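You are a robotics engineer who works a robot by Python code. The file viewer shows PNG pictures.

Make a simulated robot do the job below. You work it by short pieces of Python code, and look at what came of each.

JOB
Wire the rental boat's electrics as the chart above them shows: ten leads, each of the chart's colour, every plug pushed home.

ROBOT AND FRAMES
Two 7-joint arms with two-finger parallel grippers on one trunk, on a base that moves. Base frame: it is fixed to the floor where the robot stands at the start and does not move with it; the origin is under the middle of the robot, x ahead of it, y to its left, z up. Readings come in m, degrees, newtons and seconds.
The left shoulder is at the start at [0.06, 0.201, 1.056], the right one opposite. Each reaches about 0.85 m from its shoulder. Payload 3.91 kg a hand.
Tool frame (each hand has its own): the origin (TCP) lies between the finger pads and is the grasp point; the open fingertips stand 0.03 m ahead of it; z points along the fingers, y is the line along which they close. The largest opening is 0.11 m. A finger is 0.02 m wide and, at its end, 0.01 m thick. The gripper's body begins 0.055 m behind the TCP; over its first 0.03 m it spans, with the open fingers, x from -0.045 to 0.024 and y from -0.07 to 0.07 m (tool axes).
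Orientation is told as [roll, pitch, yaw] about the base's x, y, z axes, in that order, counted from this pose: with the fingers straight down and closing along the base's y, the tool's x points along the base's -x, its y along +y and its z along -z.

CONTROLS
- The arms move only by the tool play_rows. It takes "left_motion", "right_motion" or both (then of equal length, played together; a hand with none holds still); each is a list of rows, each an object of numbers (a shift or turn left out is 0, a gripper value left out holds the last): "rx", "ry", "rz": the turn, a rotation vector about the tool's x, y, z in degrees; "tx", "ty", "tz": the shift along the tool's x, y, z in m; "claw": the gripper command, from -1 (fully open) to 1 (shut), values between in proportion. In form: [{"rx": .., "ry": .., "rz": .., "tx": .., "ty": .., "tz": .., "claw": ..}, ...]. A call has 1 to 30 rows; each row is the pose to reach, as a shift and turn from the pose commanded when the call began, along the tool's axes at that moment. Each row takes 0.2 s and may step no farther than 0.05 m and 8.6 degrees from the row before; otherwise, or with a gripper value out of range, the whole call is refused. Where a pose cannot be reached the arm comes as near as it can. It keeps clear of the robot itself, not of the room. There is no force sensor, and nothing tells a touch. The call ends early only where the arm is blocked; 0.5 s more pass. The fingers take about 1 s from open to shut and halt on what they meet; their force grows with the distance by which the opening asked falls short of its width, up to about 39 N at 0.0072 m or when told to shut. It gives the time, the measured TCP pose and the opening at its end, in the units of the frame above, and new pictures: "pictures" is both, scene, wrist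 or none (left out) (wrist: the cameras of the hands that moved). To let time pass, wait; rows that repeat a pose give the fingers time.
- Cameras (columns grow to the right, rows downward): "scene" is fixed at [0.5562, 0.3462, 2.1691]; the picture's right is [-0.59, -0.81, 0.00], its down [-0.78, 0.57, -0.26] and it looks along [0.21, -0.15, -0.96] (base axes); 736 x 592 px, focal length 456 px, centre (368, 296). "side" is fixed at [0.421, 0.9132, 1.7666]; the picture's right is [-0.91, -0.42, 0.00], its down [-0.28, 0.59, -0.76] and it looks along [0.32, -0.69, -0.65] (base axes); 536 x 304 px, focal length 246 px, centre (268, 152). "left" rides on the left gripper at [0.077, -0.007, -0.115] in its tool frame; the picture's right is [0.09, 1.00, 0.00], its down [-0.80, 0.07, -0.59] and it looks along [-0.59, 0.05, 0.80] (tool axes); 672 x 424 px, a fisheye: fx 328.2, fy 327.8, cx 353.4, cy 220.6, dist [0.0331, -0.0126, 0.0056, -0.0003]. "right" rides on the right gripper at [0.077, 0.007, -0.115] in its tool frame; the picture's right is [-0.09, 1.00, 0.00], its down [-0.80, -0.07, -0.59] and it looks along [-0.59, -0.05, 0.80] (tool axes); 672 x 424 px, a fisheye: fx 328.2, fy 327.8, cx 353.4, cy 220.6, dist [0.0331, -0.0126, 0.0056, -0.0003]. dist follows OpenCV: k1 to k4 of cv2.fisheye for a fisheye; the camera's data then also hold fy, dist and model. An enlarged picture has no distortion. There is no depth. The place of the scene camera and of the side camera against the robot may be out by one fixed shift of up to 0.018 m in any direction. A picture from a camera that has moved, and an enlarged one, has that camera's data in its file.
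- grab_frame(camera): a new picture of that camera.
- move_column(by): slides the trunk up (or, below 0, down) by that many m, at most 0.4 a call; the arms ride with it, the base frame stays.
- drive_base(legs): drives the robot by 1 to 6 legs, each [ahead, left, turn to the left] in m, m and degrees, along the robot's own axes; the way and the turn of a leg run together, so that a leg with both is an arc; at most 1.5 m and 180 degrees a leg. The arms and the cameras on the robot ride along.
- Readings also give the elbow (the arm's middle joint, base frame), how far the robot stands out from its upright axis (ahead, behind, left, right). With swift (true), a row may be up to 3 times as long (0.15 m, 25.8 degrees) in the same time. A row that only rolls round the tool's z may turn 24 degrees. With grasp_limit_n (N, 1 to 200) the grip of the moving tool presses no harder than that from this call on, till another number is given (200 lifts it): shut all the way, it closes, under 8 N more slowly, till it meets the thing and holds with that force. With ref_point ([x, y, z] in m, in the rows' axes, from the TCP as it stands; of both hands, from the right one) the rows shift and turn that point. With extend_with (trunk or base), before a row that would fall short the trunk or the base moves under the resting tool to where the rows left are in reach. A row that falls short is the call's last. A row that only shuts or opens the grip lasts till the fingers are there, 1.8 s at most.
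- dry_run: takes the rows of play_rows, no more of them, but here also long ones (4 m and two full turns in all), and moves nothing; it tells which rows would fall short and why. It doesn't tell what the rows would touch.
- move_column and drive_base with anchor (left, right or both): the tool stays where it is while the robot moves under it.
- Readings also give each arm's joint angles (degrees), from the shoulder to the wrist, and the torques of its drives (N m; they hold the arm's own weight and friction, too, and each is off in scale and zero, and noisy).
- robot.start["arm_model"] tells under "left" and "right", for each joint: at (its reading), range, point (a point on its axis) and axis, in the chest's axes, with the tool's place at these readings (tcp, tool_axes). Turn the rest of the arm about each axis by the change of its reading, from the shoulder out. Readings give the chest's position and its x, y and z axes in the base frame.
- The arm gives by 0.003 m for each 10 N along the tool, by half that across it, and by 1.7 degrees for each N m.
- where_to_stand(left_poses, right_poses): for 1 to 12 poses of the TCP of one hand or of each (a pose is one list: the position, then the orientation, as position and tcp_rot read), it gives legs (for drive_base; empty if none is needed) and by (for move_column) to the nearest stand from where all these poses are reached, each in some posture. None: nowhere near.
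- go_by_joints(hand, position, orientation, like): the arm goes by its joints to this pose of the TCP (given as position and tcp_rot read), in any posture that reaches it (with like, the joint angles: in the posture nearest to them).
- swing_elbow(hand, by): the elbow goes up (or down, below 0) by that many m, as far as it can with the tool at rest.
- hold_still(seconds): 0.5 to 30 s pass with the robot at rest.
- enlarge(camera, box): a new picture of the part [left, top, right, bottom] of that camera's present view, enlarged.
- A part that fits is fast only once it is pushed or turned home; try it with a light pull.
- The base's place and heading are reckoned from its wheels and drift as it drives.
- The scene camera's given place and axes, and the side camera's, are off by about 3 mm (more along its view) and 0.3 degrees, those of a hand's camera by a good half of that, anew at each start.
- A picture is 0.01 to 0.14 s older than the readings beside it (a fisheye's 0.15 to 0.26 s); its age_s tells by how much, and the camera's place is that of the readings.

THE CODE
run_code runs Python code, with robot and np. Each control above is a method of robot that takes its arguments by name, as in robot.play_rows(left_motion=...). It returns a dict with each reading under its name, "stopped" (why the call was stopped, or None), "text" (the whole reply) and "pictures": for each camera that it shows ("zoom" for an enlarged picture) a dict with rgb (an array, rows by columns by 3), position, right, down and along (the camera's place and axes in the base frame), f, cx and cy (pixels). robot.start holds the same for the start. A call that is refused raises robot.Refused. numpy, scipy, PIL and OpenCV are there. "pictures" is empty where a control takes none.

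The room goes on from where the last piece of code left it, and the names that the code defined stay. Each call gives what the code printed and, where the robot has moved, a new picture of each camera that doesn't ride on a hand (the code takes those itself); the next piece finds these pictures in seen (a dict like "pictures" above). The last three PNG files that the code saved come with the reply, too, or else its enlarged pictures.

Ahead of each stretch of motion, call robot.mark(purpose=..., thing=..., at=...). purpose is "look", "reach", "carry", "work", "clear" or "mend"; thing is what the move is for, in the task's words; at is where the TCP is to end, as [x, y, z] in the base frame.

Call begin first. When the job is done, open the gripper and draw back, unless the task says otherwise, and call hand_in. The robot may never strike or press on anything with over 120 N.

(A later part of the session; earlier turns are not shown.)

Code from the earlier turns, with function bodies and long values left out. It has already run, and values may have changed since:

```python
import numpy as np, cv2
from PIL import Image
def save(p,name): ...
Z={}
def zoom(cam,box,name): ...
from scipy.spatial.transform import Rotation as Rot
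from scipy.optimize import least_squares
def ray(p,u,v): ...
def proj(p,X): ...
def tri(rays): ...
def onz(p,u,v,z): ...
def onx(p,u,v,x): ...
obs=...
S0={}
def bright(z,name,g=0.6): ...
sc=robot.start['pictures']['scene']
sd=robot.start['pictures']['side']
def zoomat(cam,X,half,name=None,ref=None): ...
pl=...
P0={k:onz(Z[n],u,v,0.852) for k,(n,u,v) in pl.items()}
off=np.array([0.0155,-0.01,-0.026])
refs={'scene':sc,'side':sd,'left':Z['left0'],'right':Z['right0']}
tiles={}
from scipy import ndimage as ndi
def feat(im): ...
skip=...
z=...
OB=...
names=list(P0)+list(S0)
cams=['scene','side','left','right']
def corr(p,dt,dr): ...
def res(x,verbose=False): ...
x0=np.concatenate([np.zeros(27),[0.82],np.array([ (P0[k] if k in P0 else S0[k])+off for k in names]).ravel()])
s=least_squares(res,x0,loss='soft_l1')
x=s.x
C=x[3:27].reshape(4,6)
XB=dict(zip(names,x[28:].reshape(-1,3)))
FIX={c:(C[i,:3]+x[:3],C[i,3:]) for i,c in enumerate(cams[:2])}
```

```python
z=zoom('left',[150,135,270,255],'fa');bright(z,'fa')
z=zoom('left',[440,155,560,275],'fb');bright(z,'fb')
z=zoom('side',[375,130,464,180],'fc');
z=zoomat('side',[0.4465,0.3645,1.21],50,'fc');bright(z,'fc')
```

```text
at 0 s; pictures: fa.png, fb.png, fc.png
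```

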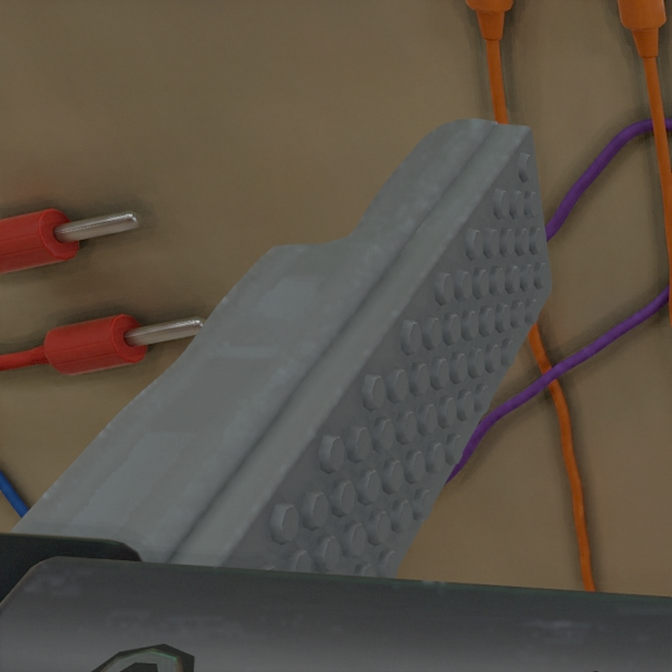

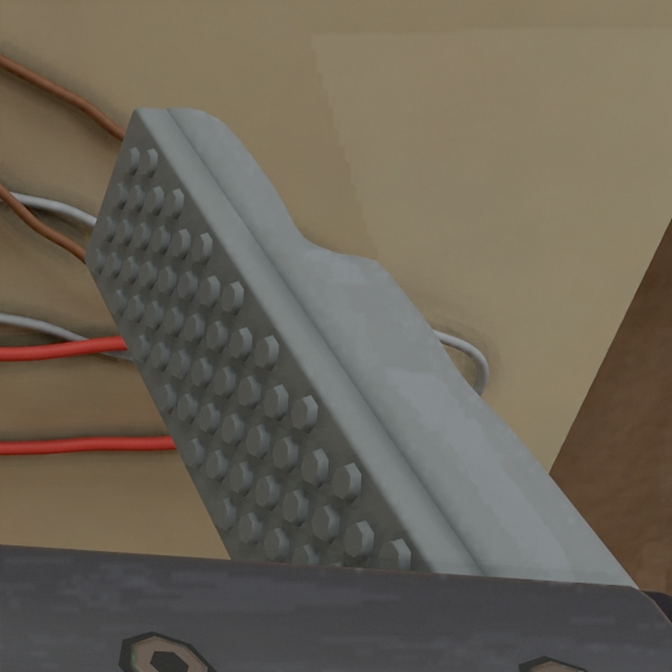

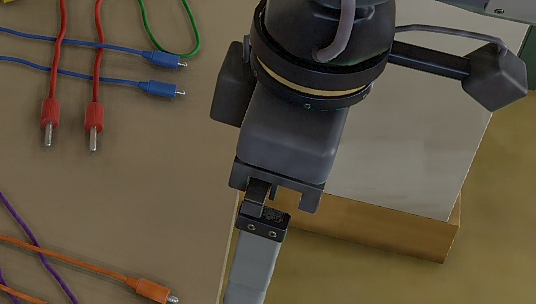

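```python
R0=np.array([[-1,0,0],[0,1,0],[0,0,-1.]])
def rpy2R(rpy): return Rot.from_euler('xyz',rpy,degrees=True).as_matrix()@R0
def R2rpy(R): return Rot.from_matrix(R@R0.T).as_euler('xyz',degrees=True)
def handR(psi,th):
    return Rot.from_euler('z',psi,degrees=True).as_matrix()@Rot.from_euler('y',-th,degrees=True).as_matrix()@R0
st=robot.start
pL=np.array(st['left_position']);RL=rpy2R(st['left_tcp_rot'])
def intool(p,u,v,P,R,y):
    o,d=ray(p,u,v); o=R.T@(o-P); d=R.T@d; return o+d*(y-o[1])/d[1]
for n,y,pts in [('fa',-0.055,[(529,126),(551,290),(232,562),(393,577)]),('fb',0.055,[(135,110),(85,260),(437,571),(232,558)])]:
    for u,v in pts: print(n,intool(Z[n],u,v,pL,RL,y))
print('cam tool',RL.T@(Z['left0']['position']-pL))
def dims(p,pts,z): 
    X=[onz(p,u,v,z) for u,v in pts]; return [round(float(np.linalg.norm(X[i+1]-X[i]))*1000,1) for i in range(len(X)-1)]
print('grey tip,front,back,relief',dims(Z['h2'],[(261,360),(280,364),(339,372),(359,375)],0.828),'dia',dims(Z['h2'],[(312,353),(308,384)],0.828))
print('red',dims(Z['h2'],[(52,537),(108,535),(162,535),(182,535)],0.830),'dia',dims(Z['h2'],[(135,518),(135,552)],0.83))
print('orange dia',dims(Z['h1'],[(203,300),(255,297)],0.828),'pin',dims(Z['h1'],[(214,238),(235,237)],0.828))
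AM=st['arm_model']
def fk(h,q,full=False):
    m=AM[h]; R=np.eye(3); t=np.zeros(3); pts=[];axs=[]
    for i in range(7):
        a=np.array(m['axis'][i]);a=a/np.linalg.norm(a); p=np.array(m['point'][i])
        pts.append(R@p+t); axs.append(R@a)
        Ri=Rot.from_rotvec(a*np.radians(q[i]-m['at'][i])).as_matrix()
        t=R@(p-Ri@p)+t; R=R@Ri
    P=R@np.array(m['tcp'])+t; Rt=R@np.array(m['tool_axes']).T
    return (P,Rt,np.array(pts),np.array(axs)) if full else (P,Rt)
def ik(h,P,R,q0,iters=60,center=0.0):
    q=np.array(q0,float); rg=np.array(AM[h]['range']); lo=rg[:,0]+4; hi=rg[:,1]-4; mid=rg.mean(1); hw=(rg[:,1]-rg[:,0])/2
    for it in range(iters):
        p,r,pts,axs=fk(h,q,True)
        e=np.concatenate([P-p,0.3*Rot.from_matrix(R@r.T).as_rotvec()])
        if np.linalg.norm(e)<2e-4 and (center==0 or it>iters//2): break
        J=np.vstack([np.cross(axs,p-pts).T,0.3*axs.T])
        Jp=J.T@np.linalg.inv(J@J.T+1e-4*np.eye(6)); dq=Jp@e
        if center and it<iters//2: dq+=(np.eye(7)-Jp@J)@(-center*((q-mid)/hw)**3)
        m=np.abs(dq).max()
        if m>0.3: dq*=0.3/m
        q=np.clip(q+np.degrees(dq),lo,hi)
    return q,np.linalg.norm(e)
print(fk('left',st['left_joint angles'])[0]+st['chest position'])
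```

```text
fa [ 0.0104 -0.055   0.0247]
fa [-0.0087 -0.055   0.0249]
fa [ 0.0091 -0.055  -0.042 ]
fa [-0.0092 -0.055  -0.0224]
fb [0.0085 0.055  0.0286]
fb [-0.0105  0.055   0.0285]
fb [ 0.0092  0.055  -0.042 ]
fb [-0.0102  0.055  -0.0207]
cam tool [ 0.0744 -0.0076 -0.1141]
grey tip,front,back,relief [8.9, 27.3, 9.3] dia [15.8]
red [28.2, 27.1, 10.0] dia [21.3]
orange dia [15.2] pin [6.0]
[0.4456 0.3648 1.167 ]
at 0 s; pictures: none, as the robot has not moved
```

```python
def fixc(p,cam): return corr(p,*FIX[cam])
scc=fixc(sc,'scene')
TZ=0.8209
corners=np.array([onz(scc,*uv,TZ) for uv in [(276,568),(599,251),(461,127),(141,389)]]); print(corners)
SK={k:XB[k].copy() for k in S0}
A=np.array([SK[k] for k in SK]); pf=np.polyfit(A[:,1],A[:,0],1); print(pf,np.degrees(np.arctan(-pf[0])),A[:,0]-np.polyval(pf,A[:,1]))
PSI=float(np.degrees(np.arctan(-pf[0]))); NV=np.array([np.cos(np.radians(PSI)),np.sin(np.radians(PSI)),0]); SV=np.array([-NV[1],NV[0],0])
print('edge d',[(float((c-SK['f3'])@NV),float((c-SK['f3'])@SV)) for c in corners])
tips={'black1':('l1',433,62),'black2':('l1',461,95),'redL1':('l1',475,183),'redL2':('l1',504,217),'grey1':('l1',478,336),'grey2':('l1',489,379),'brown1':('l1',555,419),'brown2':('l1',578,464),
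'orange1':('l2',413,556),'orange2':('l2',453,529),'purple1':('l2',331,140),'purple2':('l2',375,137),'blue1':('l3',367,517),'blue2':('l3',402,474),'redR1':('l3',155,508),'redR2':('l3',202,543),
'yellow1':('l3',245,186),'yellow2':('l3',234,243),'green1':('l3',503,49),'green2':('l3',552,66)}
PL={}
for k,(n,u,v) in tips.items():
    T=onz(fixc(Z[n],'scene'),u,v,XB[k][2]); c=onz(fixc(Z[n],'scene'),*pl[k][1:],XB[k][2]); d=T-c; PL[k]=(XB[k].copy(),float(np.degrees(np.arctan2(d[1],d[0])))); print(k,PL[k])
TH=30
def dirv(psi): return np.array([np.cos(np.radians(psi)),np.sin(np.radians(psi)),0])
def grasp_pose(c,psi,th=TH):
    P=c-0.014*dirv(psi); P[2]=TZ+0.0015+0.01*np.sin(np.radians(th))+0.027*np.cos(np.radians(th)); return P,handR(psi,th)
def sock_pose(k,th=TH): return SK[k]-0.027*NV+[0,0,0.023],handR(PSI,th)
def tochest(P,R,base,zc):
    Rb=Rot.from_euler('z',base[2],degrees=True).as_matrix(); return Rb.T@(P-[base[0],base[1],zc]),Rb.T@R
def best(h,P,R):
    bq=None
    sg=1 if h=='left' else -1
    for j7 in(-120,0,120):
        q0=np.array(AM[h]['at']); q0[6]=j7
        q,e=ik(h,P,R,q0,iters=50,center=0.3)
        if e<1e-3:
            rg=np.array(AM[h]['range']); m=np.min(np.minimum(q-rg[:,0],rg[:,1]-q))
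            if bq is None or m>bq[1]: bq=(q,m)
    return bq
import time; t=time.time()
base=(0.275,0.1,6.2); zc=1.06
for k in list(PL)+list(SK):
    P,R=grasp_pose(*PL[k]) if k in PL else sock_pose(k)
    s=k.ljust(8)
    for h in('left','right'):
        b=best(h,*tochest(P,R,base,zc)); s+=(str(np.round(b[0]).astype(int)) if b else '-').ljust(42)
    print(s)
print(time.time()-t)
```

```text
[[ 0.4164  0.748   0.8209]
 [ 0.5589 -0.5407  0.8209]
 [ 1.1563 -0.4769  0.8209]
 [ 1.0261  0.8096  0.8209]]
[-0.1071  1.0164] 6.113609788373949 [ 0.0003 -0.0001  0.0002 -0.0002 -0.0011 -0.0001 -0.0005  0.0003 -0.0002 -0.      0.0001  0.      0.0002  0.001   0.0012 -0.      0.0012 -0.0012
  0.0002 -0.0012]
edge d [(-0.516930852220328, 0.6959096295836624), (-0.5124993016613542, -0.6006776054981781), (0.08828844338901524, -0.6008000139153624), (0.09589916431306551, 0.6921959622716835)]
black1 (array([0.866 , 0.3008, 0.828 ]), -83.36687296816976)
black2 (array([0.8264, 0.2972, 0.828 ]), -85.54745756854203)
redL1 (array([0.751 , 0.3532, 0.83  ]), -87.23788037897943)
redL2 (array([0.7122, 0.3496, 0.8299]), -87.33678169404604)
grey1 (array([0.6481, 0.4094, 0.8281]), -103.1925196100729)
grey2 (array([0.6107, 0.424 , 0.8278]), -96.36398837686755)
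brown1 (array([0.5589, 0.3928, 0.8282]), -118.43345907444004)
brown2 (array([0.5182, 0.4   , 0.8277]), -118.76243815979011)
orange1 (array([0.5324, 0.2418, 0.8274]), -177.78187013295707)
orange2 (array([0.5308, 0.1956, 0.8278]), 175.02000739182782)
purple1 (array([0.844 , 0.0808, 0.828 ]), -31.952882437802664)
purple2 (array([0.8234, 0.046 , 0.8279]), -37.18826263862229)
blue1 (array([ 0.5936, -0.0438,  0.8278]), -171.91150685973705)
blue2 (array([ 0.6028, -0.0858,  0.8283]), -172.3221433681434)
redR1 (array([0.681 , 0.0347, 0.8304]), 108.07244636949521)
redR2 (array([0.6402, 0.0225, 0.8305]), 108.49238591505579)
yellow1 (array([ 0.8085, -0.1512,  0.8281]), 40.39791034186278)
yellow2 (array([ 0.7779, -0.1171,  0.8284]), 47.773033360445396)
green1 (array([ 0.7798, -0.3562,  0.8279]), -49.48248346278255)
green2 (array([ 0.748 , -0.3784,  0.8279]), -53.98297334384395)
black1  [ 15  62  18  63  -8  57 -92]             -                                         
black2  [ 18  57  21  74  -9  53 -92]             -                                         
redL1   [ 31  49  24  89 -12  50 -99]             -                                         
redL2   [ 34  45  25  98 -12  45 -99]             -                                         
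grey1   [  47   43   31   99  -19   57 -116]      -                                         
grey2   [  53   38   30  106  -16   52 -117]      -                                         
brown1  [  52   37   34  113  -25   56 -125]      -                                         
brown2  [  56   33   32  119  -24   53 -130]      [ -57  100   25   23  -28  107 -164]      
orange1 [  18   54   39  116  -43   68 -125]      [ -21   68   27   92  -20   61 -115]      
orange2 [   8   59   39  113  -42   68 -124]      [ -13   62   28  103  -22   54 -110]      
purple1 [-25  60  -1  89 -41  13  21]             [-49  68 -40  91 -18  27  82]             
purple2 [-28  61   0  90 -41  13  20]             [-51  66 -44  97 -16  25  84]             
blue1   [ -24   78   33   74  -25   71 -113]      [  23   48   32  113  -41   69 -139]      
blue2   [ -31   82   31   63  -23   75 -114]      [-45  72 -71 112  40  69 138]             
redR1   [-65  84 -37  62  10  81 143]             [  17   42   16  112   -3   34 -103]      
redR2   [-71  83 -38  68  14  79 144]             [  20   38   16  120   -3   30 -105]      
yellow1 -                                         [ 44  37  23 107 -17  16 -51]             
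yellow2 [-58 100  -8  19 -32  84 106]             [ 44  36  25 112 -18  15 -54]             
green1  -                                         [ -1  42 -46 106 -28   3  54]             
green2  -                                         [  0  41 -48 109 -29   1  57]             
solar   [ 17  46  16  40 -27  63  -9]             -                                         
charge  [ 29  56  20  50 -32  43 -11]             -                                         
batout  [ 21  53  17  61 -39  37   5]             -                                         
swin    [  2  53  -3  67 -27  31  12]             -                                         
swout   [ -5  55  -5  68 -31  31  21]             -                                         
puck    [  1  44  14  54 -36  58  14]             -                                         
ffsonar [-13  50  11  50 -40  61  27]             -                                         
ffpower [-21  57   9  42 -41  65  32]             [-40  67 -47  34  15  65  17]             
fpp     [-15  60  -6  64 -34  34  33]             [-38  81 -32  37  -2  48  32]             
f1      [-15  65   6  59 -49  41  45]             [-30  71 -16  50 -22  41  36]             
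f2      [-24  69  -5  53 -36  42  42]             [-26  67 -16  57 -23  37  33]             
f3      [-24  75   6  44 -47  49  47]             [-22  63 -15  62 -23  33  29]             
f4      [-28  82   7  31 -46  55  46]             [-17  59 -14  66 -22  31  24]             
f5      -                                         [-12  57 -13  67 -21  30  18]             
f6      -                                         [ -6  55 -11  68 -20  29  11]             
stern   -                                         [-36  56 -49  51  18  57   2]             
horn    -                                         [-24  50 -48  54  22  55 -14]             
bow     -                                         [ -7  48 -44  44  26  62 -26]             
bilge   -                                         [ -1  55 -26  63  15  32 -24]             
bait    -                                         [  9  60 -38  47  37  46 -44]             
11.238704681396484
at 0 s; pictures: none, as the robot has not moved
```

```python
rbc=fixc(Z['rb'],'scene')
for uv in [(222,466),(250,395),(300,335),(365,287),(430,253),(490,233)]: print(onz(rbc,*uv,0.79),onz(rbc,*uv,0.86))
base=(0.28,0.05,6.1); print('d',(np.array([base[0],base[1],0])-SK['f3'])@NV)
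for zc in (1.06,):
  for k in ['redL1','redR1','redR2','yellow1','yellow2','grey1','brown1','orange1','orange2','blue1','blue2','green1','solar','charge','batout','f1','f2','ffpower','f4','f5','stern','bait','bow']:
    P,R=grasp_pose(*PL[k]) if k in PL else sock_pose(k)
    s=k.ljust(8)
    for h in('left','right'):
        b=best(h,*tochest(P,R,base,zc)); s+=(str(np.round(b[0]).astype(int)) if b else '-').ljust(42)
    print(s)
def rectify(z,O,U,V,w,h,res):
    a,b=np.meshgrid(np.arange(int(w/res))*res,np.arange(int(h/res))*res)
    X=O+a[...,None]*U+b[...,None]*V; uv=proj(z,X).astype(np.float32)
    return cv2.remap(np.ascontiguousarray(z['rgb']),uv[...,0],uv[...,1],cv2.INTER_CUBIC)
z=fixc(zoom('scene',[150,0,410,260],'ch'),'scene')
im=rectify(z,SK['f3']+0.075*NV+0.36*SV+[0,0,0.78],-SV,np.array([0,0,-1.]),0.68,0.5,0.0008); Image.fromarray(im).save('chart.png')
z=zoom('scene',[170,200,620,560],'top'); 
im=rectify(fixc(z,'scene'),np.array([1.05,0.85,0.826]),np.array([0,-1.,0]),np.array([-1.,0,0]),1.4,0.65,0.001); Image.fromarray(((im/255.)**0.7*255).astype(np.uint8)).save('top.png')
```

```text
[0.1208 0.2225 0.79  ] [0.144  0.2286 0.86  ]
[0.1614 0.1414 0.79  ] [0.1826 0.1517 0.86  ]
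[0.1771 0.0436 0.79  ] [0.1975 0.0589 0.86  ]
[ 0.171  -0.0628  0.79  ] [ 0.1916 -0.042   0.86  ]
[ 0.1519 -0.1596  0.79  ] [ 0.1736 -0.1338  0.86  ]
[ 0.1238 -0.2403  0.79  ] [ 0.1469 -0.2104  0.86  ]
d -0.7268739781355492
redL1   [  36   49   25   85  -12   55 -104]      -                                         
redR1   [-66  80 -40  74  10  74 138]             [ 10  45  16 112  -3  31 -96]             
redR2   [-72  79 -40  80  13  72 140]             [ 12  41  16 120  -3  26 -97]             
yellow1 [-55  95  -4  29 -39  76 101]             [ 35  37  20 111 -27  11 -35]             
yellow2 [-58  88 -10  46 -33  71 111]             [ 33  37  21 116 -29  10 -36]             
grey1   [  52   44   33   93  -21   63 -121]      -                                         
brown1  [  59   38   35  108  -27   61 -131]      -                                         
orange1 [  26   50   39  118  -45   69 -131]      [ -28   72   26   83  -17   63 -114]      
orange2 [  16   55   39  117  -45   69 -128]      [ -22   66   25   95  -17   55 -111]      
blue1   [ -17   73   34   84  -28   69 -113]      [  14   52   32  111  -38   67 -133]      
blue2   [ -23   77   33   74  -26   72 -114]      [  21   49   32  111  -40   69 -138]      
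green1  -                                         [-13  46 -52 111 -27   1  62]             
solar   [ 21  49  17  30 -25  68 -16]             -                                         
charge  [ 33  60  22  40 -28  48 -20]             -                                         
batout  [ 26  55  19  56 -35  40  -4]             -                                         
f1      [-16  61  -6  63 -35  35  34]             [-37  80 -32  40  -1  46  31]             
f2      [-15  65   6  59 -49  41  45]             [-30  72 -16  50 -22  41  36]             
ffpower [-16  52  10  48 -40  62  29]             [-38  75 -47  18  15  73  23]             
f4      [-24  75   6  44 -47  49  47]             [-22  63 -15  62 -23  33  29]             
f5      [-28  82   7  31 -46  55  46]             [-17  60 -14  65 -22  31  24]             
stern   [-28  67   9  26 -41  72  33]             [-38  60 -48  46  16  59   8]             
bait    -                                         [  2  58 -39  55  36  41 -41]             
bow     -                                         [-14  48 -46  49  24  58 -22]
at 0 s; pictures: ch.png, chart.png, top.png
```

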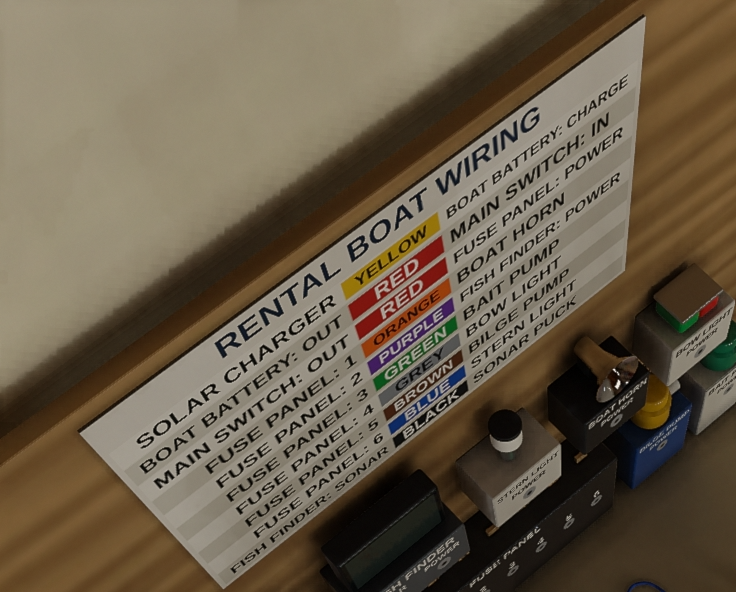

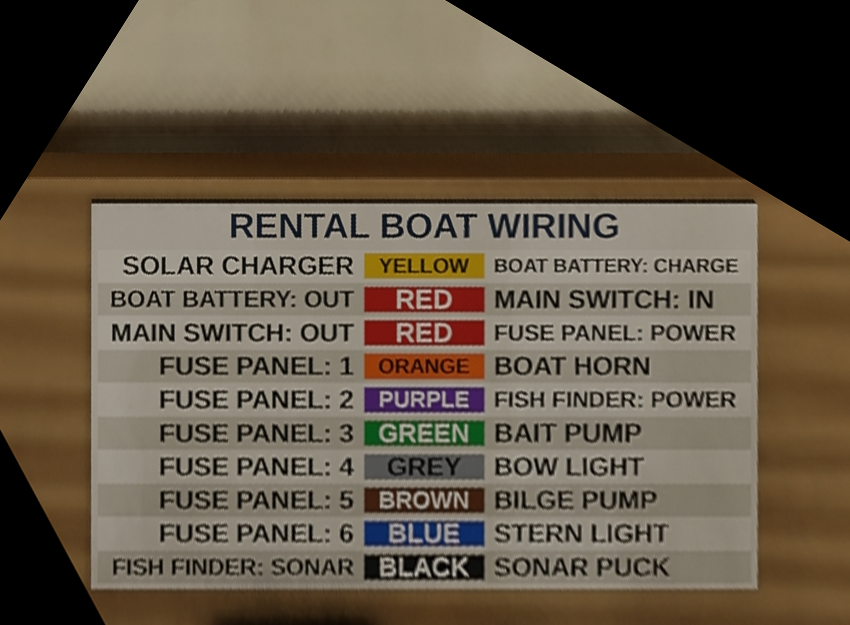

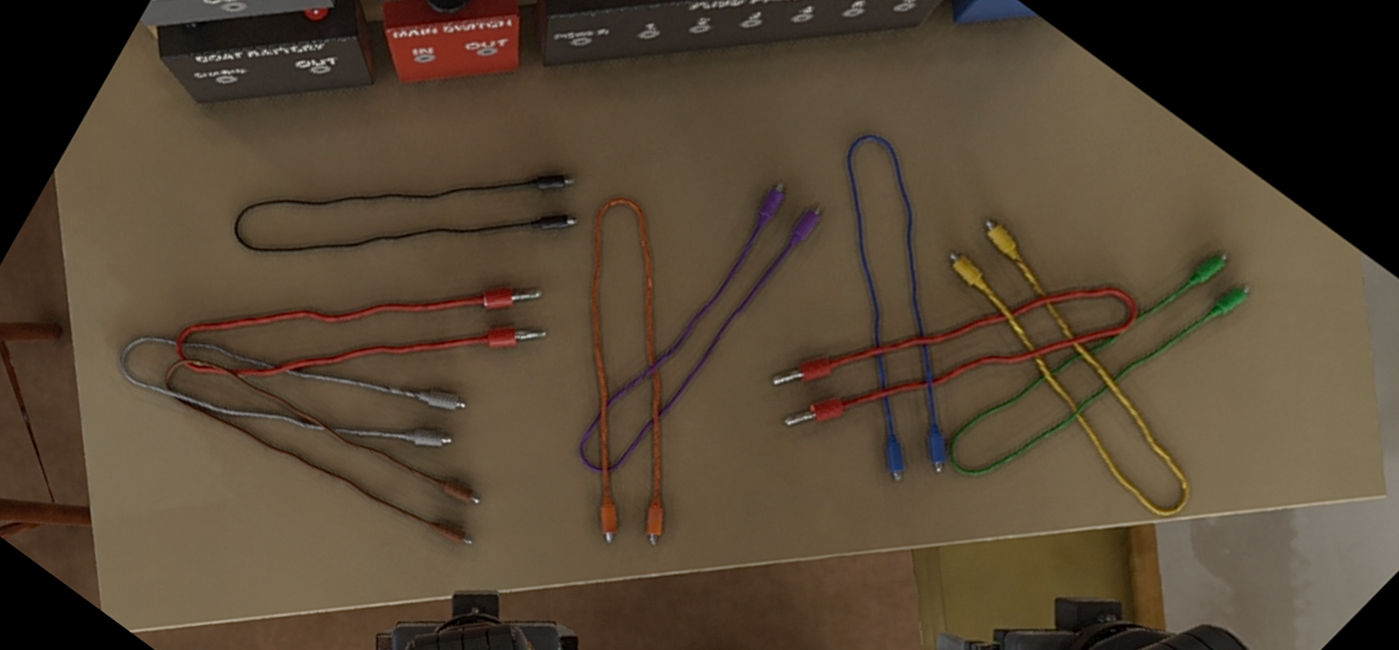

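```python
def show(r,hands=('left','right')):
    for h in hands: print(h,r[h+'_position'],r[h+'_tcp_rot'],r[h+'_grip_width'],'q',r[h+'_joint angles'])
    print('t',r['time'],'stopped',r['stopped'],'chest',r['chest position'],'base',r['robot x, y, heading'])
robot.mark(purpose='reach',thing='red lead',at=[0.75,0.37,0.91])
a=np.radians(6.1); d=Rot.from_euler('z',-a/2).as_matrix()@np.array([0.279,0.05,0])
r=robot.drive_base(legs=[[float(d[0]),float(d[1]),6.1]]); LAST=r
print(r['text'])
```

```text
time: 2.3
left_position: [0.6839, 0.4594, 1.1682]
left_tcp_rot: [-0.1, 0.1, 6.3]
left_grip_width: 0.1102
left_joint angles: [6.1, 13.1, -0.8, 72.8, -19.7, 91.5, -7.9]
left_joint torques: [-3.79, -10.85, 2.24, -6.31, 0.05, 0.0, 0.02]
left_elbow: [0.3802, 0.3829, 1.3648]
right_position: [0.7265, 0.0565, 1.1947]
right_tcp_rot: [-0.1, 0.1, 6.4]
right_grip_width: 0.1098
right_joint angles: [-57.1, 31.1, -37.2, 68.8, -0.3, 93.5, 22.8]
right_joint torques: [-3.63, -8.94, 0.36, -7.42, -0.07, -0.01, 0.12]
right_elbow: [0.4537, -0.0961, 1.3775]
trunk travel left (down, up): [-0.5, 0.09]
robot x, y, heading: [0.2791, 0.0485, 6.3]
stands out: [0.494, 0.287, 0.436, 0.296]
chest position: [0.2827, 0.0494, 1.0594]
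chest axes: [[0.9937, 0.1121, -0.002], [-0.1121, 0.9937, -0.0009], [0.0019, 0.0011, 1.0]]
at 2 s; pictures: scene, side
```

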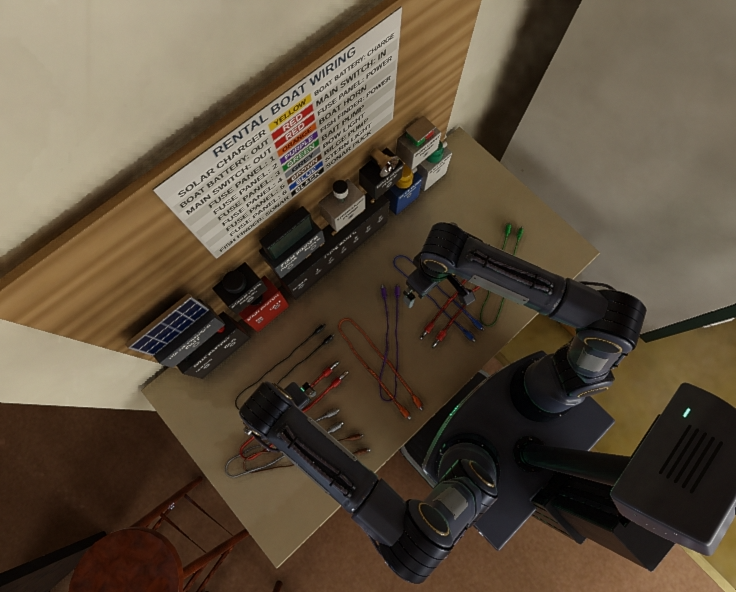

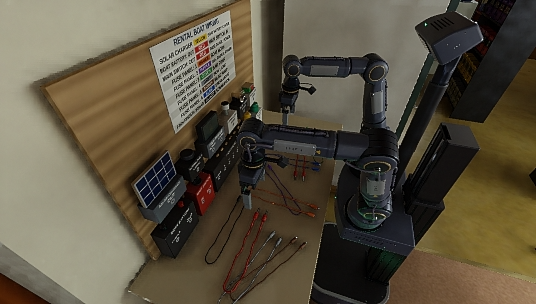

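```python
for c in ['left','right']:
    r=robot.grab_frame(camera=c); p=r['pictures'][c]; Z[c+'1']=p; save(p,c+'1.png')
    print(c,{k:np.round(proj(p,SK[k])).astype(int).tolist() for k in SK})
print(r.keys())
```

```text
left {'solar': [392, 354], 'charge': [410, 259], 'batout': [356, 256], 'swin': [294, 251], 'swout': [258, 248], 'puck': [260, 345], 'ffsonar': [168, 331], 'ffpower': [122, 320], 'fpp': [208, 242], 'f1': [174, 240], 'f2': [150, 237], 'f3': [129, 234], 'f4': [109, 231], 'f5': [91, 229], 'f6': [74, 227], 'stern': [61, 306], 'horn': [13, 288], 'bow': [-24, 278], 'bilge': [38, 222], 'bait': [8, 218]}
right {'solar': [659, 289], 'charge': [623, 223], 'batout': [591, 226], 'swin': [550, 230], 'swout': [522, 232], 'puck': [587, 307], 'ffsonar': [512, 320], 'ffpower': [458, 326], 'fpp': [475, 235], 'f1': [439, 239], 'f2': [411, 241], 'f3': [382, 243], 'f4': [352, 244], 'f5': [323, 246], 'f6': [296, 247], 'stern': [362, 335], 'horn': [260, 334], 'bow': [176, 333], 'bilge': [231, 251], 'bait': [174, 253]}
dict_keys(['stopped', 'text', 'taken', 'pictures'])
at 2 s; pictures: left1.png, right1.png
```

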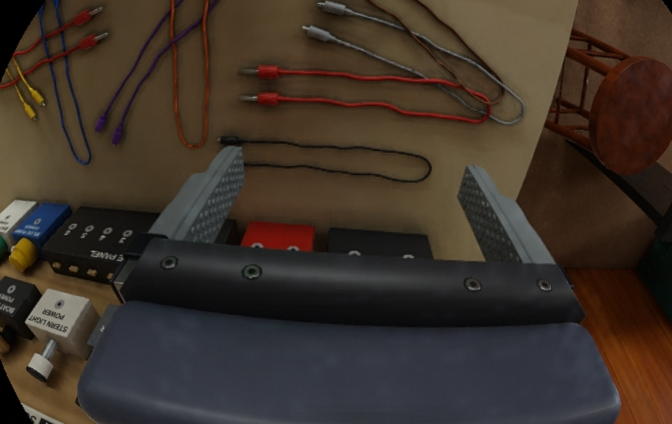

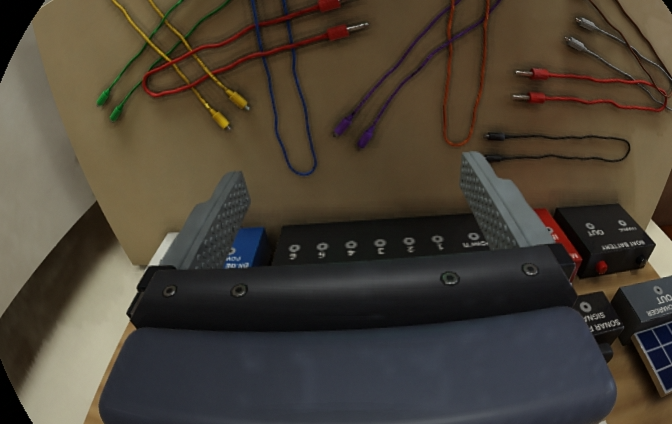

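```python
UP=np.array([0,0,1.])
def plane_patch(z,c,half=0.016,res=0.0001):
    return rectify(z,c+half*SV+half*UP,-SV,-UP,2*half,2*half,res)
def fit_circle(g,c0,r0,dr,sign,angs=None):
    pts=[]
    angs=np.arange(0,360,6) if angs is None else angs
    for a in np.radians(angs):
        rr=np.arange(r0-dr,r0+dr,0.5); pr=ndi.map_coordinates(g,[c0[1]+rr*np.sin(a),c0[0]+rr*np.cos(a)],order=1,mode='nearest')
        d=sign*np.gradient(ndi.gaussian_filter1d(pr,2)); i=np.argmax(d); w=np.clip(d-0.5*d[i],0,None)*(np.abs(rr-rr[i])<6)
        if w.sum()>0: rm=(w*rr).sum()/w.sum(); pts.append((c0[0]+rm*np.cos(a),c0[1]+rm*np.sin(a)))
    pts=np.array(pts)
    s=least_squares(lambda x:np.hypot(pts[:,0]-x[0],pts[:,1]-x[1])-x[2],[c0[0],c0[1],r0],loss='cauchy',f_scale=1.0)
    return s.x,float(np.median(np.abs(s.fun)))
def find_hole(z,c,half=0.016,search=0.008,res=0.0001):
    t=plane_patch(z,c,half,res); g=t.astype(float).mean(-1)
    yy,xx=np.mgrid[-60:61,-60:61]; rr=np.hypot(xx,yy); T=np.where(rr<28,-1/(rr<28).sum(),np.where((rr>36)&(rr<58),1/((rr>36)&(rr<58)).sum(),0))
    resp=cv2.filter2D(g,-1,T); n=g.shape[0]; Y,X=np.mgrid[:n,:n]; resp[np.hypot(X-n/2,Y-n/2)>search/res]=-1e9
    y,x=np.unravel_index(np.argmax(resp),resp.shape)
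    f,e=fit_circle(g,(x,y),33,14,1); f,e=fit_circle(g,f[:2],f[2],8,1)
    X3=c+(half-f[0]*res)*SV+(half-f[1]*res)*UP
    t=np.ascontiguousarray(((t/255.)**0.7*255).astype(np.uint8)); cv2.circle(t,(int(f[0]*16),int(f[1]*16)),int(f[2]*16),(0,255,0),1,cv2.LINE_AA,4)
    return X3,f[2]*res,e,t
HO=[]
tl=[]
for cam,ks in [('left',['swin','swout','f3','f4','f5','f6','bilge','bait','stern','horn']),('right',['charge','batout','solar','puck','fpp','f1','f2','f3','f4','f5','f6','bilge'])]:
    for k in ks:
        z=zoomat(cam,SK[k],50,None,Z[cam+'1']); X3,rad,e,t=find_hole(z,SK[k]); d=X3-SK[k]
        print(cam,k,'ds,dz mm',round(d@SV*1000,1),round(d[2]*1000,1),'r',round(rad*1000,2),round(e,2))
        cv2.putText(t,cam+k,(5,20),0,0.7,(255,255,0),2); tl.append(cv2.resize(t,(200,200),interpolation=cv2.INTER_AREA)); HO.append([cam,k,z,*proj(z,X3),e])
while len(tl)%6: tl.append(np.zeros((200,200,3),np.uint8))
Image.fromarray(np.vstack([np.hstack(tl[i:i+6]) for i in range(0,len(tl),6)])).save('holes.png')
```

```text
left swin ds,dz mm -2.3 -1.7 r 3.78 0.61
left swout ds,dz mm -2.3 -2.1 r 3.71 0.34
left f3 ds,dz mm -4.3 -2.1 r 3.23 0.24
left f4 ds,dz mm -4.1 -0.4 r 3.21 0.34
left f5 ds,dz mm -5.4 -1.6 r 3.23 0.28
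left f6 ds,dz mm -6.3 -0.8 r 3.21 0.48
left bilge ds,dz mm -6.5 -2.2 r 3.2 0.72
left bait ds,dz mm -6.3 -3.1 r 3.18 0.64
left stern ds,dz mm -4.8 -1.7 r 3.2 0.36
left horn ds,dz mm -4.8 2.9 r 3.24 0.27
right charge ds,dz mm -3.5 0.7 r 3.19 0.38
right batout ds,dz mm -3.1 0.8 r 3.63 0.29
right solar ds,dz mm -3.8 0.8 r 3.21 0.29
right puck ds,dz mm -3.3 -0.4 r 3.22 0.26
right fpp ds,dz mm -2.8 2.4 r 3.68 0.45
right f1 ds,dz mm -3.2 0.4 r 3.21 0.38
right f2 ds,dz mm -2.4 1.1 r 3.21 0.22
right f3 ds,dz mm -2.4 1.0 r 3.21 0.33
right f4 ds,dz mm -1.4 2.7 r 3.21 0.33
right f5 ds,dz mm -1.1 1.8 r 3.22 0.3
right f6 ds,dz mm -1.1 2.7 r 3.23 0.35
right bilge ds,dz mm -0.4 1.3 r 3.12 0.79
at 2 s; pictures: holes.png
```

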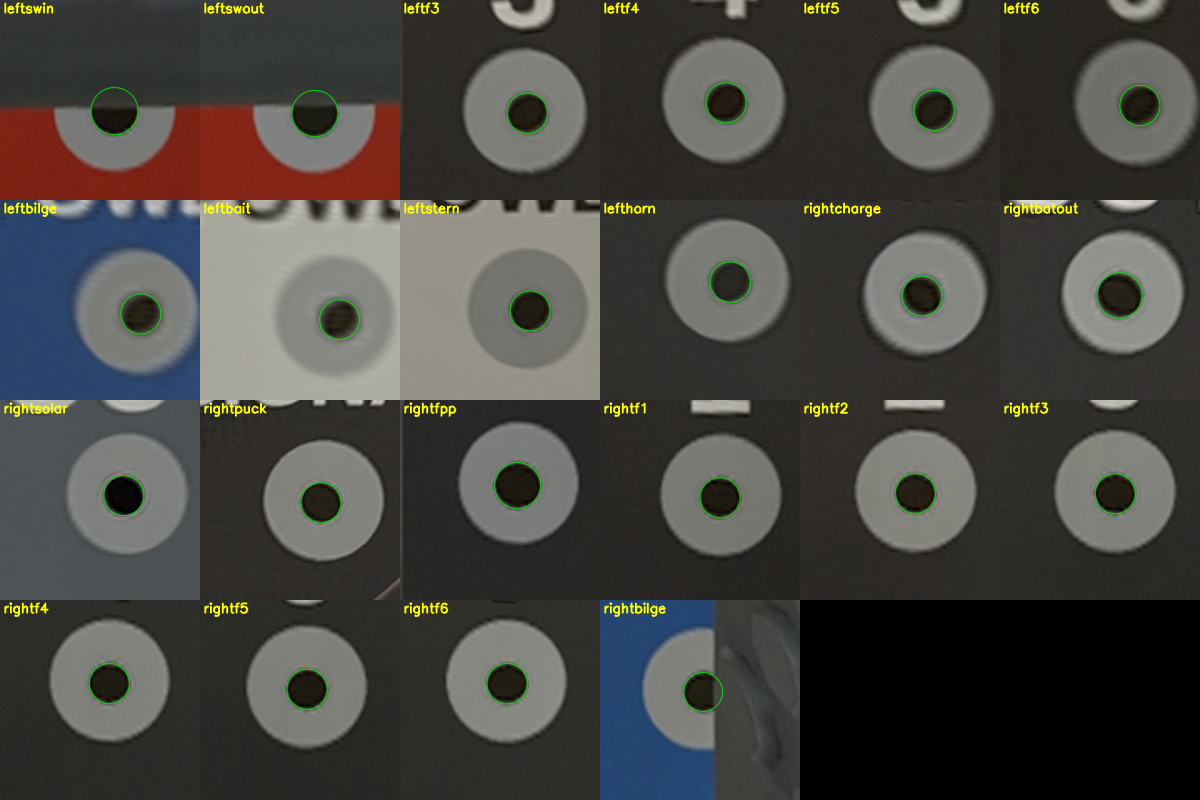

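```python
DIM={'n':dict(r=0.007,L=0.026,pr=0.003,pl=0.010),'red':dict(r=0.009,L=0.026,pr=0.0035,pl=0.027)}
def dim(k): return DIM['red' if 'red' in k else 'n']
def axis(psi,pit=0): return np.array([np.cos(np.radians(psi))*np.cos(np.radians(pit)),np.sin(np.radians(psi))*np.cos(np.radians(pit)),np.sin(np.radians(pit))])
_a=np.linspace(0,2*np.pi,72,endpoint=False)
def rings(c,a,spec):
    u=np.cross(a,UP);u/=np.linalg.norm(u);v=np.cross(u,a)
    return np.vstack([c+a*s+r*(np.outer(np.cos(_a),u)+np.outer(np.sin(_a),v)) for s,r in spec])
def hull(z,c,a,spec):
    p=proj(z,rings(c,a,spec)); i=cv2.convexHull(p.astype(np.float32),returnPoints=False).ravel(); return p[i]
def specs(D):
    h=D['L']/2
    return [(h,D['r']),(-h,D['r'])],[(h,D['pr']),(h+D['pl']-D['pr'],D['pr']),(h+D['pl']-0.3*D['pr'],0.7*D['pr']),(h+D['pl'],0.0002)],[(-h,0.0042),(-h-0.01,0.003),(-h-0.016,0.003)]
def sdist(H,pts):
    e=np.roll(H,-1,0)-H; l=np.linalg.norm(e,axis=1); ok=l>1e-6; e=e[ok]/l[ok,None]; n=np.stack([e[:,1],-e[:,0]],1); Hh=H[ok]
    if ((H.mean(0)-Hh)*n).sum(1).mean()>0: n=-n
    d=pts@n.T-(Hh*n).sum(1); j=d.argmax(1); return d[np.arange(len(pts)),j],n[j]
def samp(H,n=120):
    Hc=np.vstack([H,H[:1]]); s=np.r_[0,np.cumsum(np.linalg.norm(np.diff(Hc,axis=0),axis=1))]; t=np.linspace(0,s[-1],n,endpoint=False)
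    return np.stack([np.interp(t,s,Hc[:,0]),np.interp(t,s,Hc[:,1])],1)
def overlay(z,c,a,D,pts=None,g=0.65):
    im=np.ascontiguousarray(((np.asarray(z['rgb'])/255.)**g*255).astype(np.uint8))
    for sp in specs(D)[:2]: cv2.polylines(im,[np.round(hull(z,c,a,sp)*16).astype(np.int32)],True,(0,255,255),1,cv2.LINE_AA,4)
    if pts is not None:
        for p in pts: cv2.circle(im,(int(round(p[0])),int(round(p[1]))),1,(255,0,255),-1)
    return im
def crop(im,z,c,half=0.035,size=300):
    u,v=proj(z,c); s=z['f']/np.dot(c-z['position'],z['along'])*half; k=size/2/s
    return cv2.warpAffine(im,np.array([[k,0,size/2-u*k],[0,k,size/2-v*k]]),(size,size),flags=cv2.INTER_CUBIC if k>1 else cv2.INTER_LINEAR)
def edge_pts(z,F,c,a,D,rng,mask=None):
    sb,sp,sr=specs(D); H=hull(z,c,a,sb); P=samp(H); _,N=sdist(H,P); pm=z['f']/np.dot(c-z['position'],z['along'])*0.001
    ok=(sdist(hull(z,c,a,sp),P+N*pm)[0]>0.8*pm)&(sdist(hull(z,c,a,sr),P+N*pm)[0]>0.8*pm)
    if mask is not None: ok&=mask(P)
    out=[]; t=np.arange(-rng*pm-3,rng*pm+3,0.5)
    for p,n in zip(P[ok],N[ok]):
        q=p+t[:,None]*n
        if q.min()<0 or q[:,0].max()>F.shape[1]-1 or q[:,1].max()>F.shape[0]-1: continue
        pr=ndi.map_coordinates(F,[q[:,1],q[:,0]],order=1); d=-np.gradient(ndi.gaussian_filter1d(pr,2)); i=np.argmax(d[4:-4])+4
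        if d[i]<0.02: continue
        w=np.clip(d-0.5*d[i],0,None)*(np.abs(t-t[i])<3); out.append(p+n*(w*t).sum()/w.sum())
    return np.array(out),pm
def fgmap(z,c,a,D,k='',fg=None):
    Fe=feat(cv2.GaussianBlur(np.ascontiguousarray(z['rgb']),(0,0),0.7))
    if 'black' not in k: Fe[...,3]*=0.3
    u,v=proj(z,c); pm=z['f']/np.dot(c-z['position'],z['along'])*0.001; Y,X=np.mgrid[:Fe.shape[0],:Fe.shape[1]]; rr=np.hypot(X-u,Y-v)/pm
    bg=np.median(Fe[(rr<35)&(rr>14)],0)
    if fg is None:
        S=Fe[rr<7]; dd=np.linalg.norm(S-bg,axis=1); fg=np.median(S[dd>=np.percentile(dd,55)],0)
    s=np.linalg.norm(fg-bg); df=np.linalg.norm(Fe-fg,axis=-1); db=np.linalg.norm(Fe-bg,axis=-1)
    w=((Fe-bg)@(fg-bg))/s**2; perp=np.linalg.norm(Fe-bg-w[...,None]*(fg-bg),axis=-1)/s
    return np.clip(np.minimum(w,1)-np.clip(perp-0.35,0,None)*1.5,0,1)
def fit_plug(z,c,psi,k,free=(),mask=None,search=0.007,dpsi=12):
    D=dict(dim(k)); c=np.array(c,float); F=fgmap(z,c,axis(psi),D,k); bestv=None
    pm=z['f']/np.dot(c-z['position'],z['along'])*0.001; u,v=proj(z,c); n=int(search*1000*pm)
    for dp in np.arange(-dpsi,dpsi+1,4):
        H=hull(z,c,axis(psi+dp),specs(D)[0])-[u,v]; m=int(np.abs(H).max()+3*pm)+2
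        T=np.zeros((2*m+1,2*m+1),np.uint8); cv2.fillConvexPoly(T,np.round((H+m)*16).astype(np.int32),1,8,4)
        To=cv2.dilate(T,cv2.getStructuringElement(cv2.MORPH_ELLIPSE,(int(4*pm)|1,)*2))-T
        resp=cv2.filter2D(F.astype(np.float32),-1,(T/T.sum()-0.7*To/To.sum()).astype(np.float32),borderType=cv2.BORDER_CONSTANT)
        x0,y0=max(0,int(u)-n),max(0,int(v)-n); sub=resp[y0:int(v)+n+1,x0:int(u)+n+1]; y,x=np.unravel_index(sub.argmax(),sub.shape)
        if bestv is None or sub.max()>bestv[0]: bestv=(sub.max(),x+x0,y+y0,psi+dp)
    c=onz(z,bestv[1],bestv[2],c[2]); psi=bestv[3]; pit=0
    def unpack(x):
        Dd=dict(D); cc=c+np.array([x[0],x[1],0])*1e-3; pp=pit; i=3
        for f in free:
            if f=='z': cc[2]+=x[i]*1e-3
            elif f=='pit': pp=pit+x[i]
            else: Dd[f]=D[f]+x[i]*1e-3
            i+=1
        return cc,psi+x[2],pp,Dd
    for rng in(1.8,1.0,0.6):
        E,pm=edge_pts(z,F,c,axis(psi,pit),D,rng,mask)
        def f(x):
            cc,ps,pp,Dd=unpack(x); return sdist(hull(z,cc,axis(ps,pp),specs(Dd)[0]),E)[0]/pm
        s=least_squares(f,np.zeros(3+len(free)),loss='cauchy',f_scale=0.15,diff_step=None,x_scale=1.0,jac='3-point'); c,psi,pit,D=unpack(s.x)
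    return dict(c=c,psi=float(psi),pit=float(pit),D=D,err=float(np.median(np.abs(s.fun))),n=len(E),im=overlay(z,c,axis(psi,pit),D,E))
def montage(tl,name,cols=6):
    tl=list(tl)
    while len(tl)%cols: tl.append(np.zeros_like(tl[0]))
    Image.fromarray(np.vstack([np.hstack(tl[i:i+cols]) for i in range(0,len(tl),cols)])).save(name+'.png')
tl=[];PO=[]
for cam,ks in [('left',['redL1','redL2','grey2','grey1','black2','purple1','purple2','redR1','redR2','yellow1','yellow2']),('right',['redL1','redL2','grey1','grey2','black2','purple1','purple2','redR1','yellow1','yellow2','green1','green2'])]:
    for k in ks:
        z=zoomat(cam,PL[k][0],50,None,Z[cam+'1'])
        try: f=fit_plug(z,PL[k][0]+[0.001,-0.002,0],PL[k][1],k,free=('r','L'))
        except Exception as e: print(cam,k,e); continue
        print(cam,k,(f['c']-PL[k][0])*1000,round(f['psi'],1),round(f['D']['r']*1000,2),round(f['D']['L']*1000,2),round(f['err'],2),f['n'])
        tl.append(crop(f['im'],z,f['c'],0.03,220)); PO.append([cam,k,z,*proj(z,f['c']),f['err']])
montage(tl,'fits')
```

```text
left redL1 [-0.5729 -2.7955  0.    ] -84.2 8.33 27.14 0.07 96
left redL2 [-1.2221 -2.9098  0.    ] -83.5 8.5 26.62 0.06 96
left grey2 [ 0.5492 -4.014   0.    ] -95.3 7.0 26.92 0.02 92
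left grey1 [ 0.5559 -3.4155  0.    ] -101.6 6.9 26.97 0.03 93
left black2 [-0.7446 -3.181   0.    ] -85.2 6.25 26.48 0.16 96
left purple1 [-0.4537 -2.3035 -0.    ] -28.1 6.95 25.43 0.06 91
left purple2 [-0.5063 -2.3965  0.    ] -37.3 6.95 25.34 0.05 90
left redR1 [-2.2063  1.2582  0.    ] 106.3 8.26 27.3 0.12 95
left redR2 [-2.1183  1.0876  0.    ] 107.2 8.15 27.37 0.08 93
left yellow1 [-1.3025 -0.6079  0.    ] 37.7 7.04 27.06 0.21 100
left yellow2 [-1.8677 -0.9054  0.    ] 47.7 7.15 26.57 0.18 102
right redL1 [ 2.1919 -4.4904  0.    ] -83.8 8.38 26.17 0.09 98
right redL2 [ 1.7591 -4.4817  0.    ] -83.8 8.51 25.87 0.08 97
right grey1 [ 3.4039 -5.6936  0.    ] -101.5 7.08 25.48 0.07 91
right grey2 [ 3.4318 -6.0172  0.    ] -95.1 7.12 25.33 0.05 91
right black2 [-1.9321 -0.5096  0.    ] -84.8 6.71 28.05 0.29 65
right purple1 [ 2.8562 -2.8018  0.    ] -27.9 6.84 26.14 0.05 95
right purple2 [ 2.777  -2.9869  0.    ] -37.3 6.87 26.19 0.03 95
right redR1 [ 1.9583 -0.2498  0.    ] 106.6 8.47 26.24 0.07 93
right yellow1 [ 4.0935 -0.2526  0.    ] 38.1 6.75 26.46 0.07 95
right yellow2 [ 3.3421 -0.1126  0.    ] 44.8 6.8 26.85 0.06 97
right green1 [ 3.2957 -2.0727  0.    ] -51.8 6.65 25.53 0.08 89
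right green2 [ 3.0529 -1.7986  0.    ] -55.3 6.57 25.52 0.1 89
at 2 s; pictures: fits.png
```

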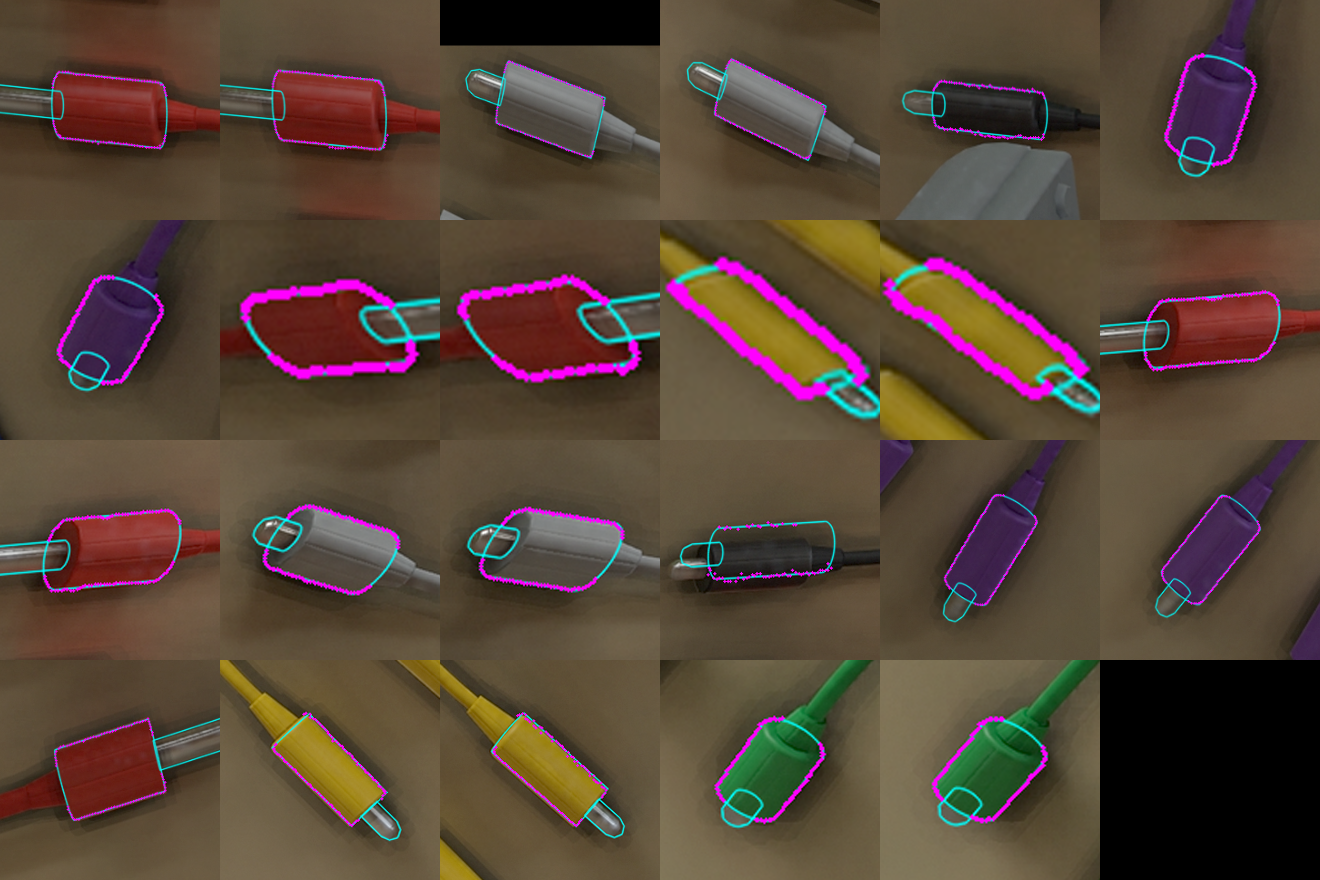

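```python
DIM['red']['r']=0.0085
DIM['black']=dict(r=0.0063,L=0.026,pr=0.003,pl=0.010)
def dim(k): return DIM['red' if 'red' in k else 'black' if 'black' in k else 'n']
for (cam,k,z,u,v,e) in PO:
    pass
OB2=[]   # view, name, pic, u, v, sigma
for cam,k,z,u,v,e in PO:
    if 'black' not in k and e<0.13: OB2.append((cam+'1',k,z,u,v,0.0003))
for cam,k,z,u,v,e in HO: OB2.append((cam+'1',k,z,u,v,0.0002))
tl=[]
for (cam,k),(z,M) in tiles.items():
    if (cam,k) in skip or 'black' in k: continue
    zc_=fixc(z,cam) if cam in FIX else z
    try: f=fit_plug(zc_,PL[k][0],PL[k][1],k,search=0.004)
    except Exception as e: print('fail',cam,k); continue
    if f['err']<0.25 and f['n']>50: OB2.append((cam+('0' if cam not in FIX else ''),k,z,*proj(zc_,f['c']),0.0003 if cam not in FIX else 0.0004))
    else: print('bad',cam,k,f['err'],f['n'])
for cam,ref in(('scene',sc),('side',sd)):
    for k in SK:
        z=zoomat(cam,SK[k],61 if cam=='scene' else 44,None,fixc(ref,cam)); zc_=fixc(z,cam)
        try: X3,rad,e,t=find_hole(zc_,SK[k],search=0.005)
        except Exception: continue
        tl.append(cv2.resize(t,(130,130),interpolation=cv2.INTER_AREA))
        if e<2 and 0.0026<rad<0.0043: OB2.append((cam,k,z,*proj(zc_,X3),0.0003 if cam=='scene' else 0.0005))
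        else: print('badhole',cam,k,rad,e)
montage(tl,'holes2',10)
for v,k,n in[('right0','batout','t2'),('right0','charge','t2'),('right0','solar','t2'),('left0','bait','t3')]:
    X3,rad,e,t=find_hole(Z[n],SK[k]); OB2.append((v,k,Z[n],*proj(Z[n],X3),0.0003))
print(len(OB2))
z=zoom('right',[150,155,270,275],'fr1');bright(z,'fr1')
z=zoom('right',[440,135,560,255],'fr2');bright(z,'fr2')
```

```text
bad scene brown1 0.39849068386235154 93
bad scene brown2 0.2566749938669658 94
bad scene green2 0.3732347676053275 95
bad side brown1 0.32105761882906586 95
bad side brown2 0.42352575159684425 94
bad side orange2 0.2828281154113644 95
bad side blue1 0.2539447030271962 94
bad side green1 0.5536143977503076 96
bad side green2 0.8240346600621753 96
bad left blue1 0.252700470474111 95
bad left green1 0.4269987728586171 104
bad left green2 0.45943765299403666 106
bad right brown1 0.408467233570159 57
bad right brown2 0.28617936098286156 78
bad right orange1 0.28707309576841356 95
bad right yellow2 0.2866020122633252 95
badhole side f5 0.0022674686509547132 1.419270961440656
badhole side f6 0.0030670179322016817 2.7473483653908257
badhole side bilge 0.002622455388007439 2.6242419565985955
131
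at 2 s; pictures: holes2.png, fr1.png, fr2.png
```

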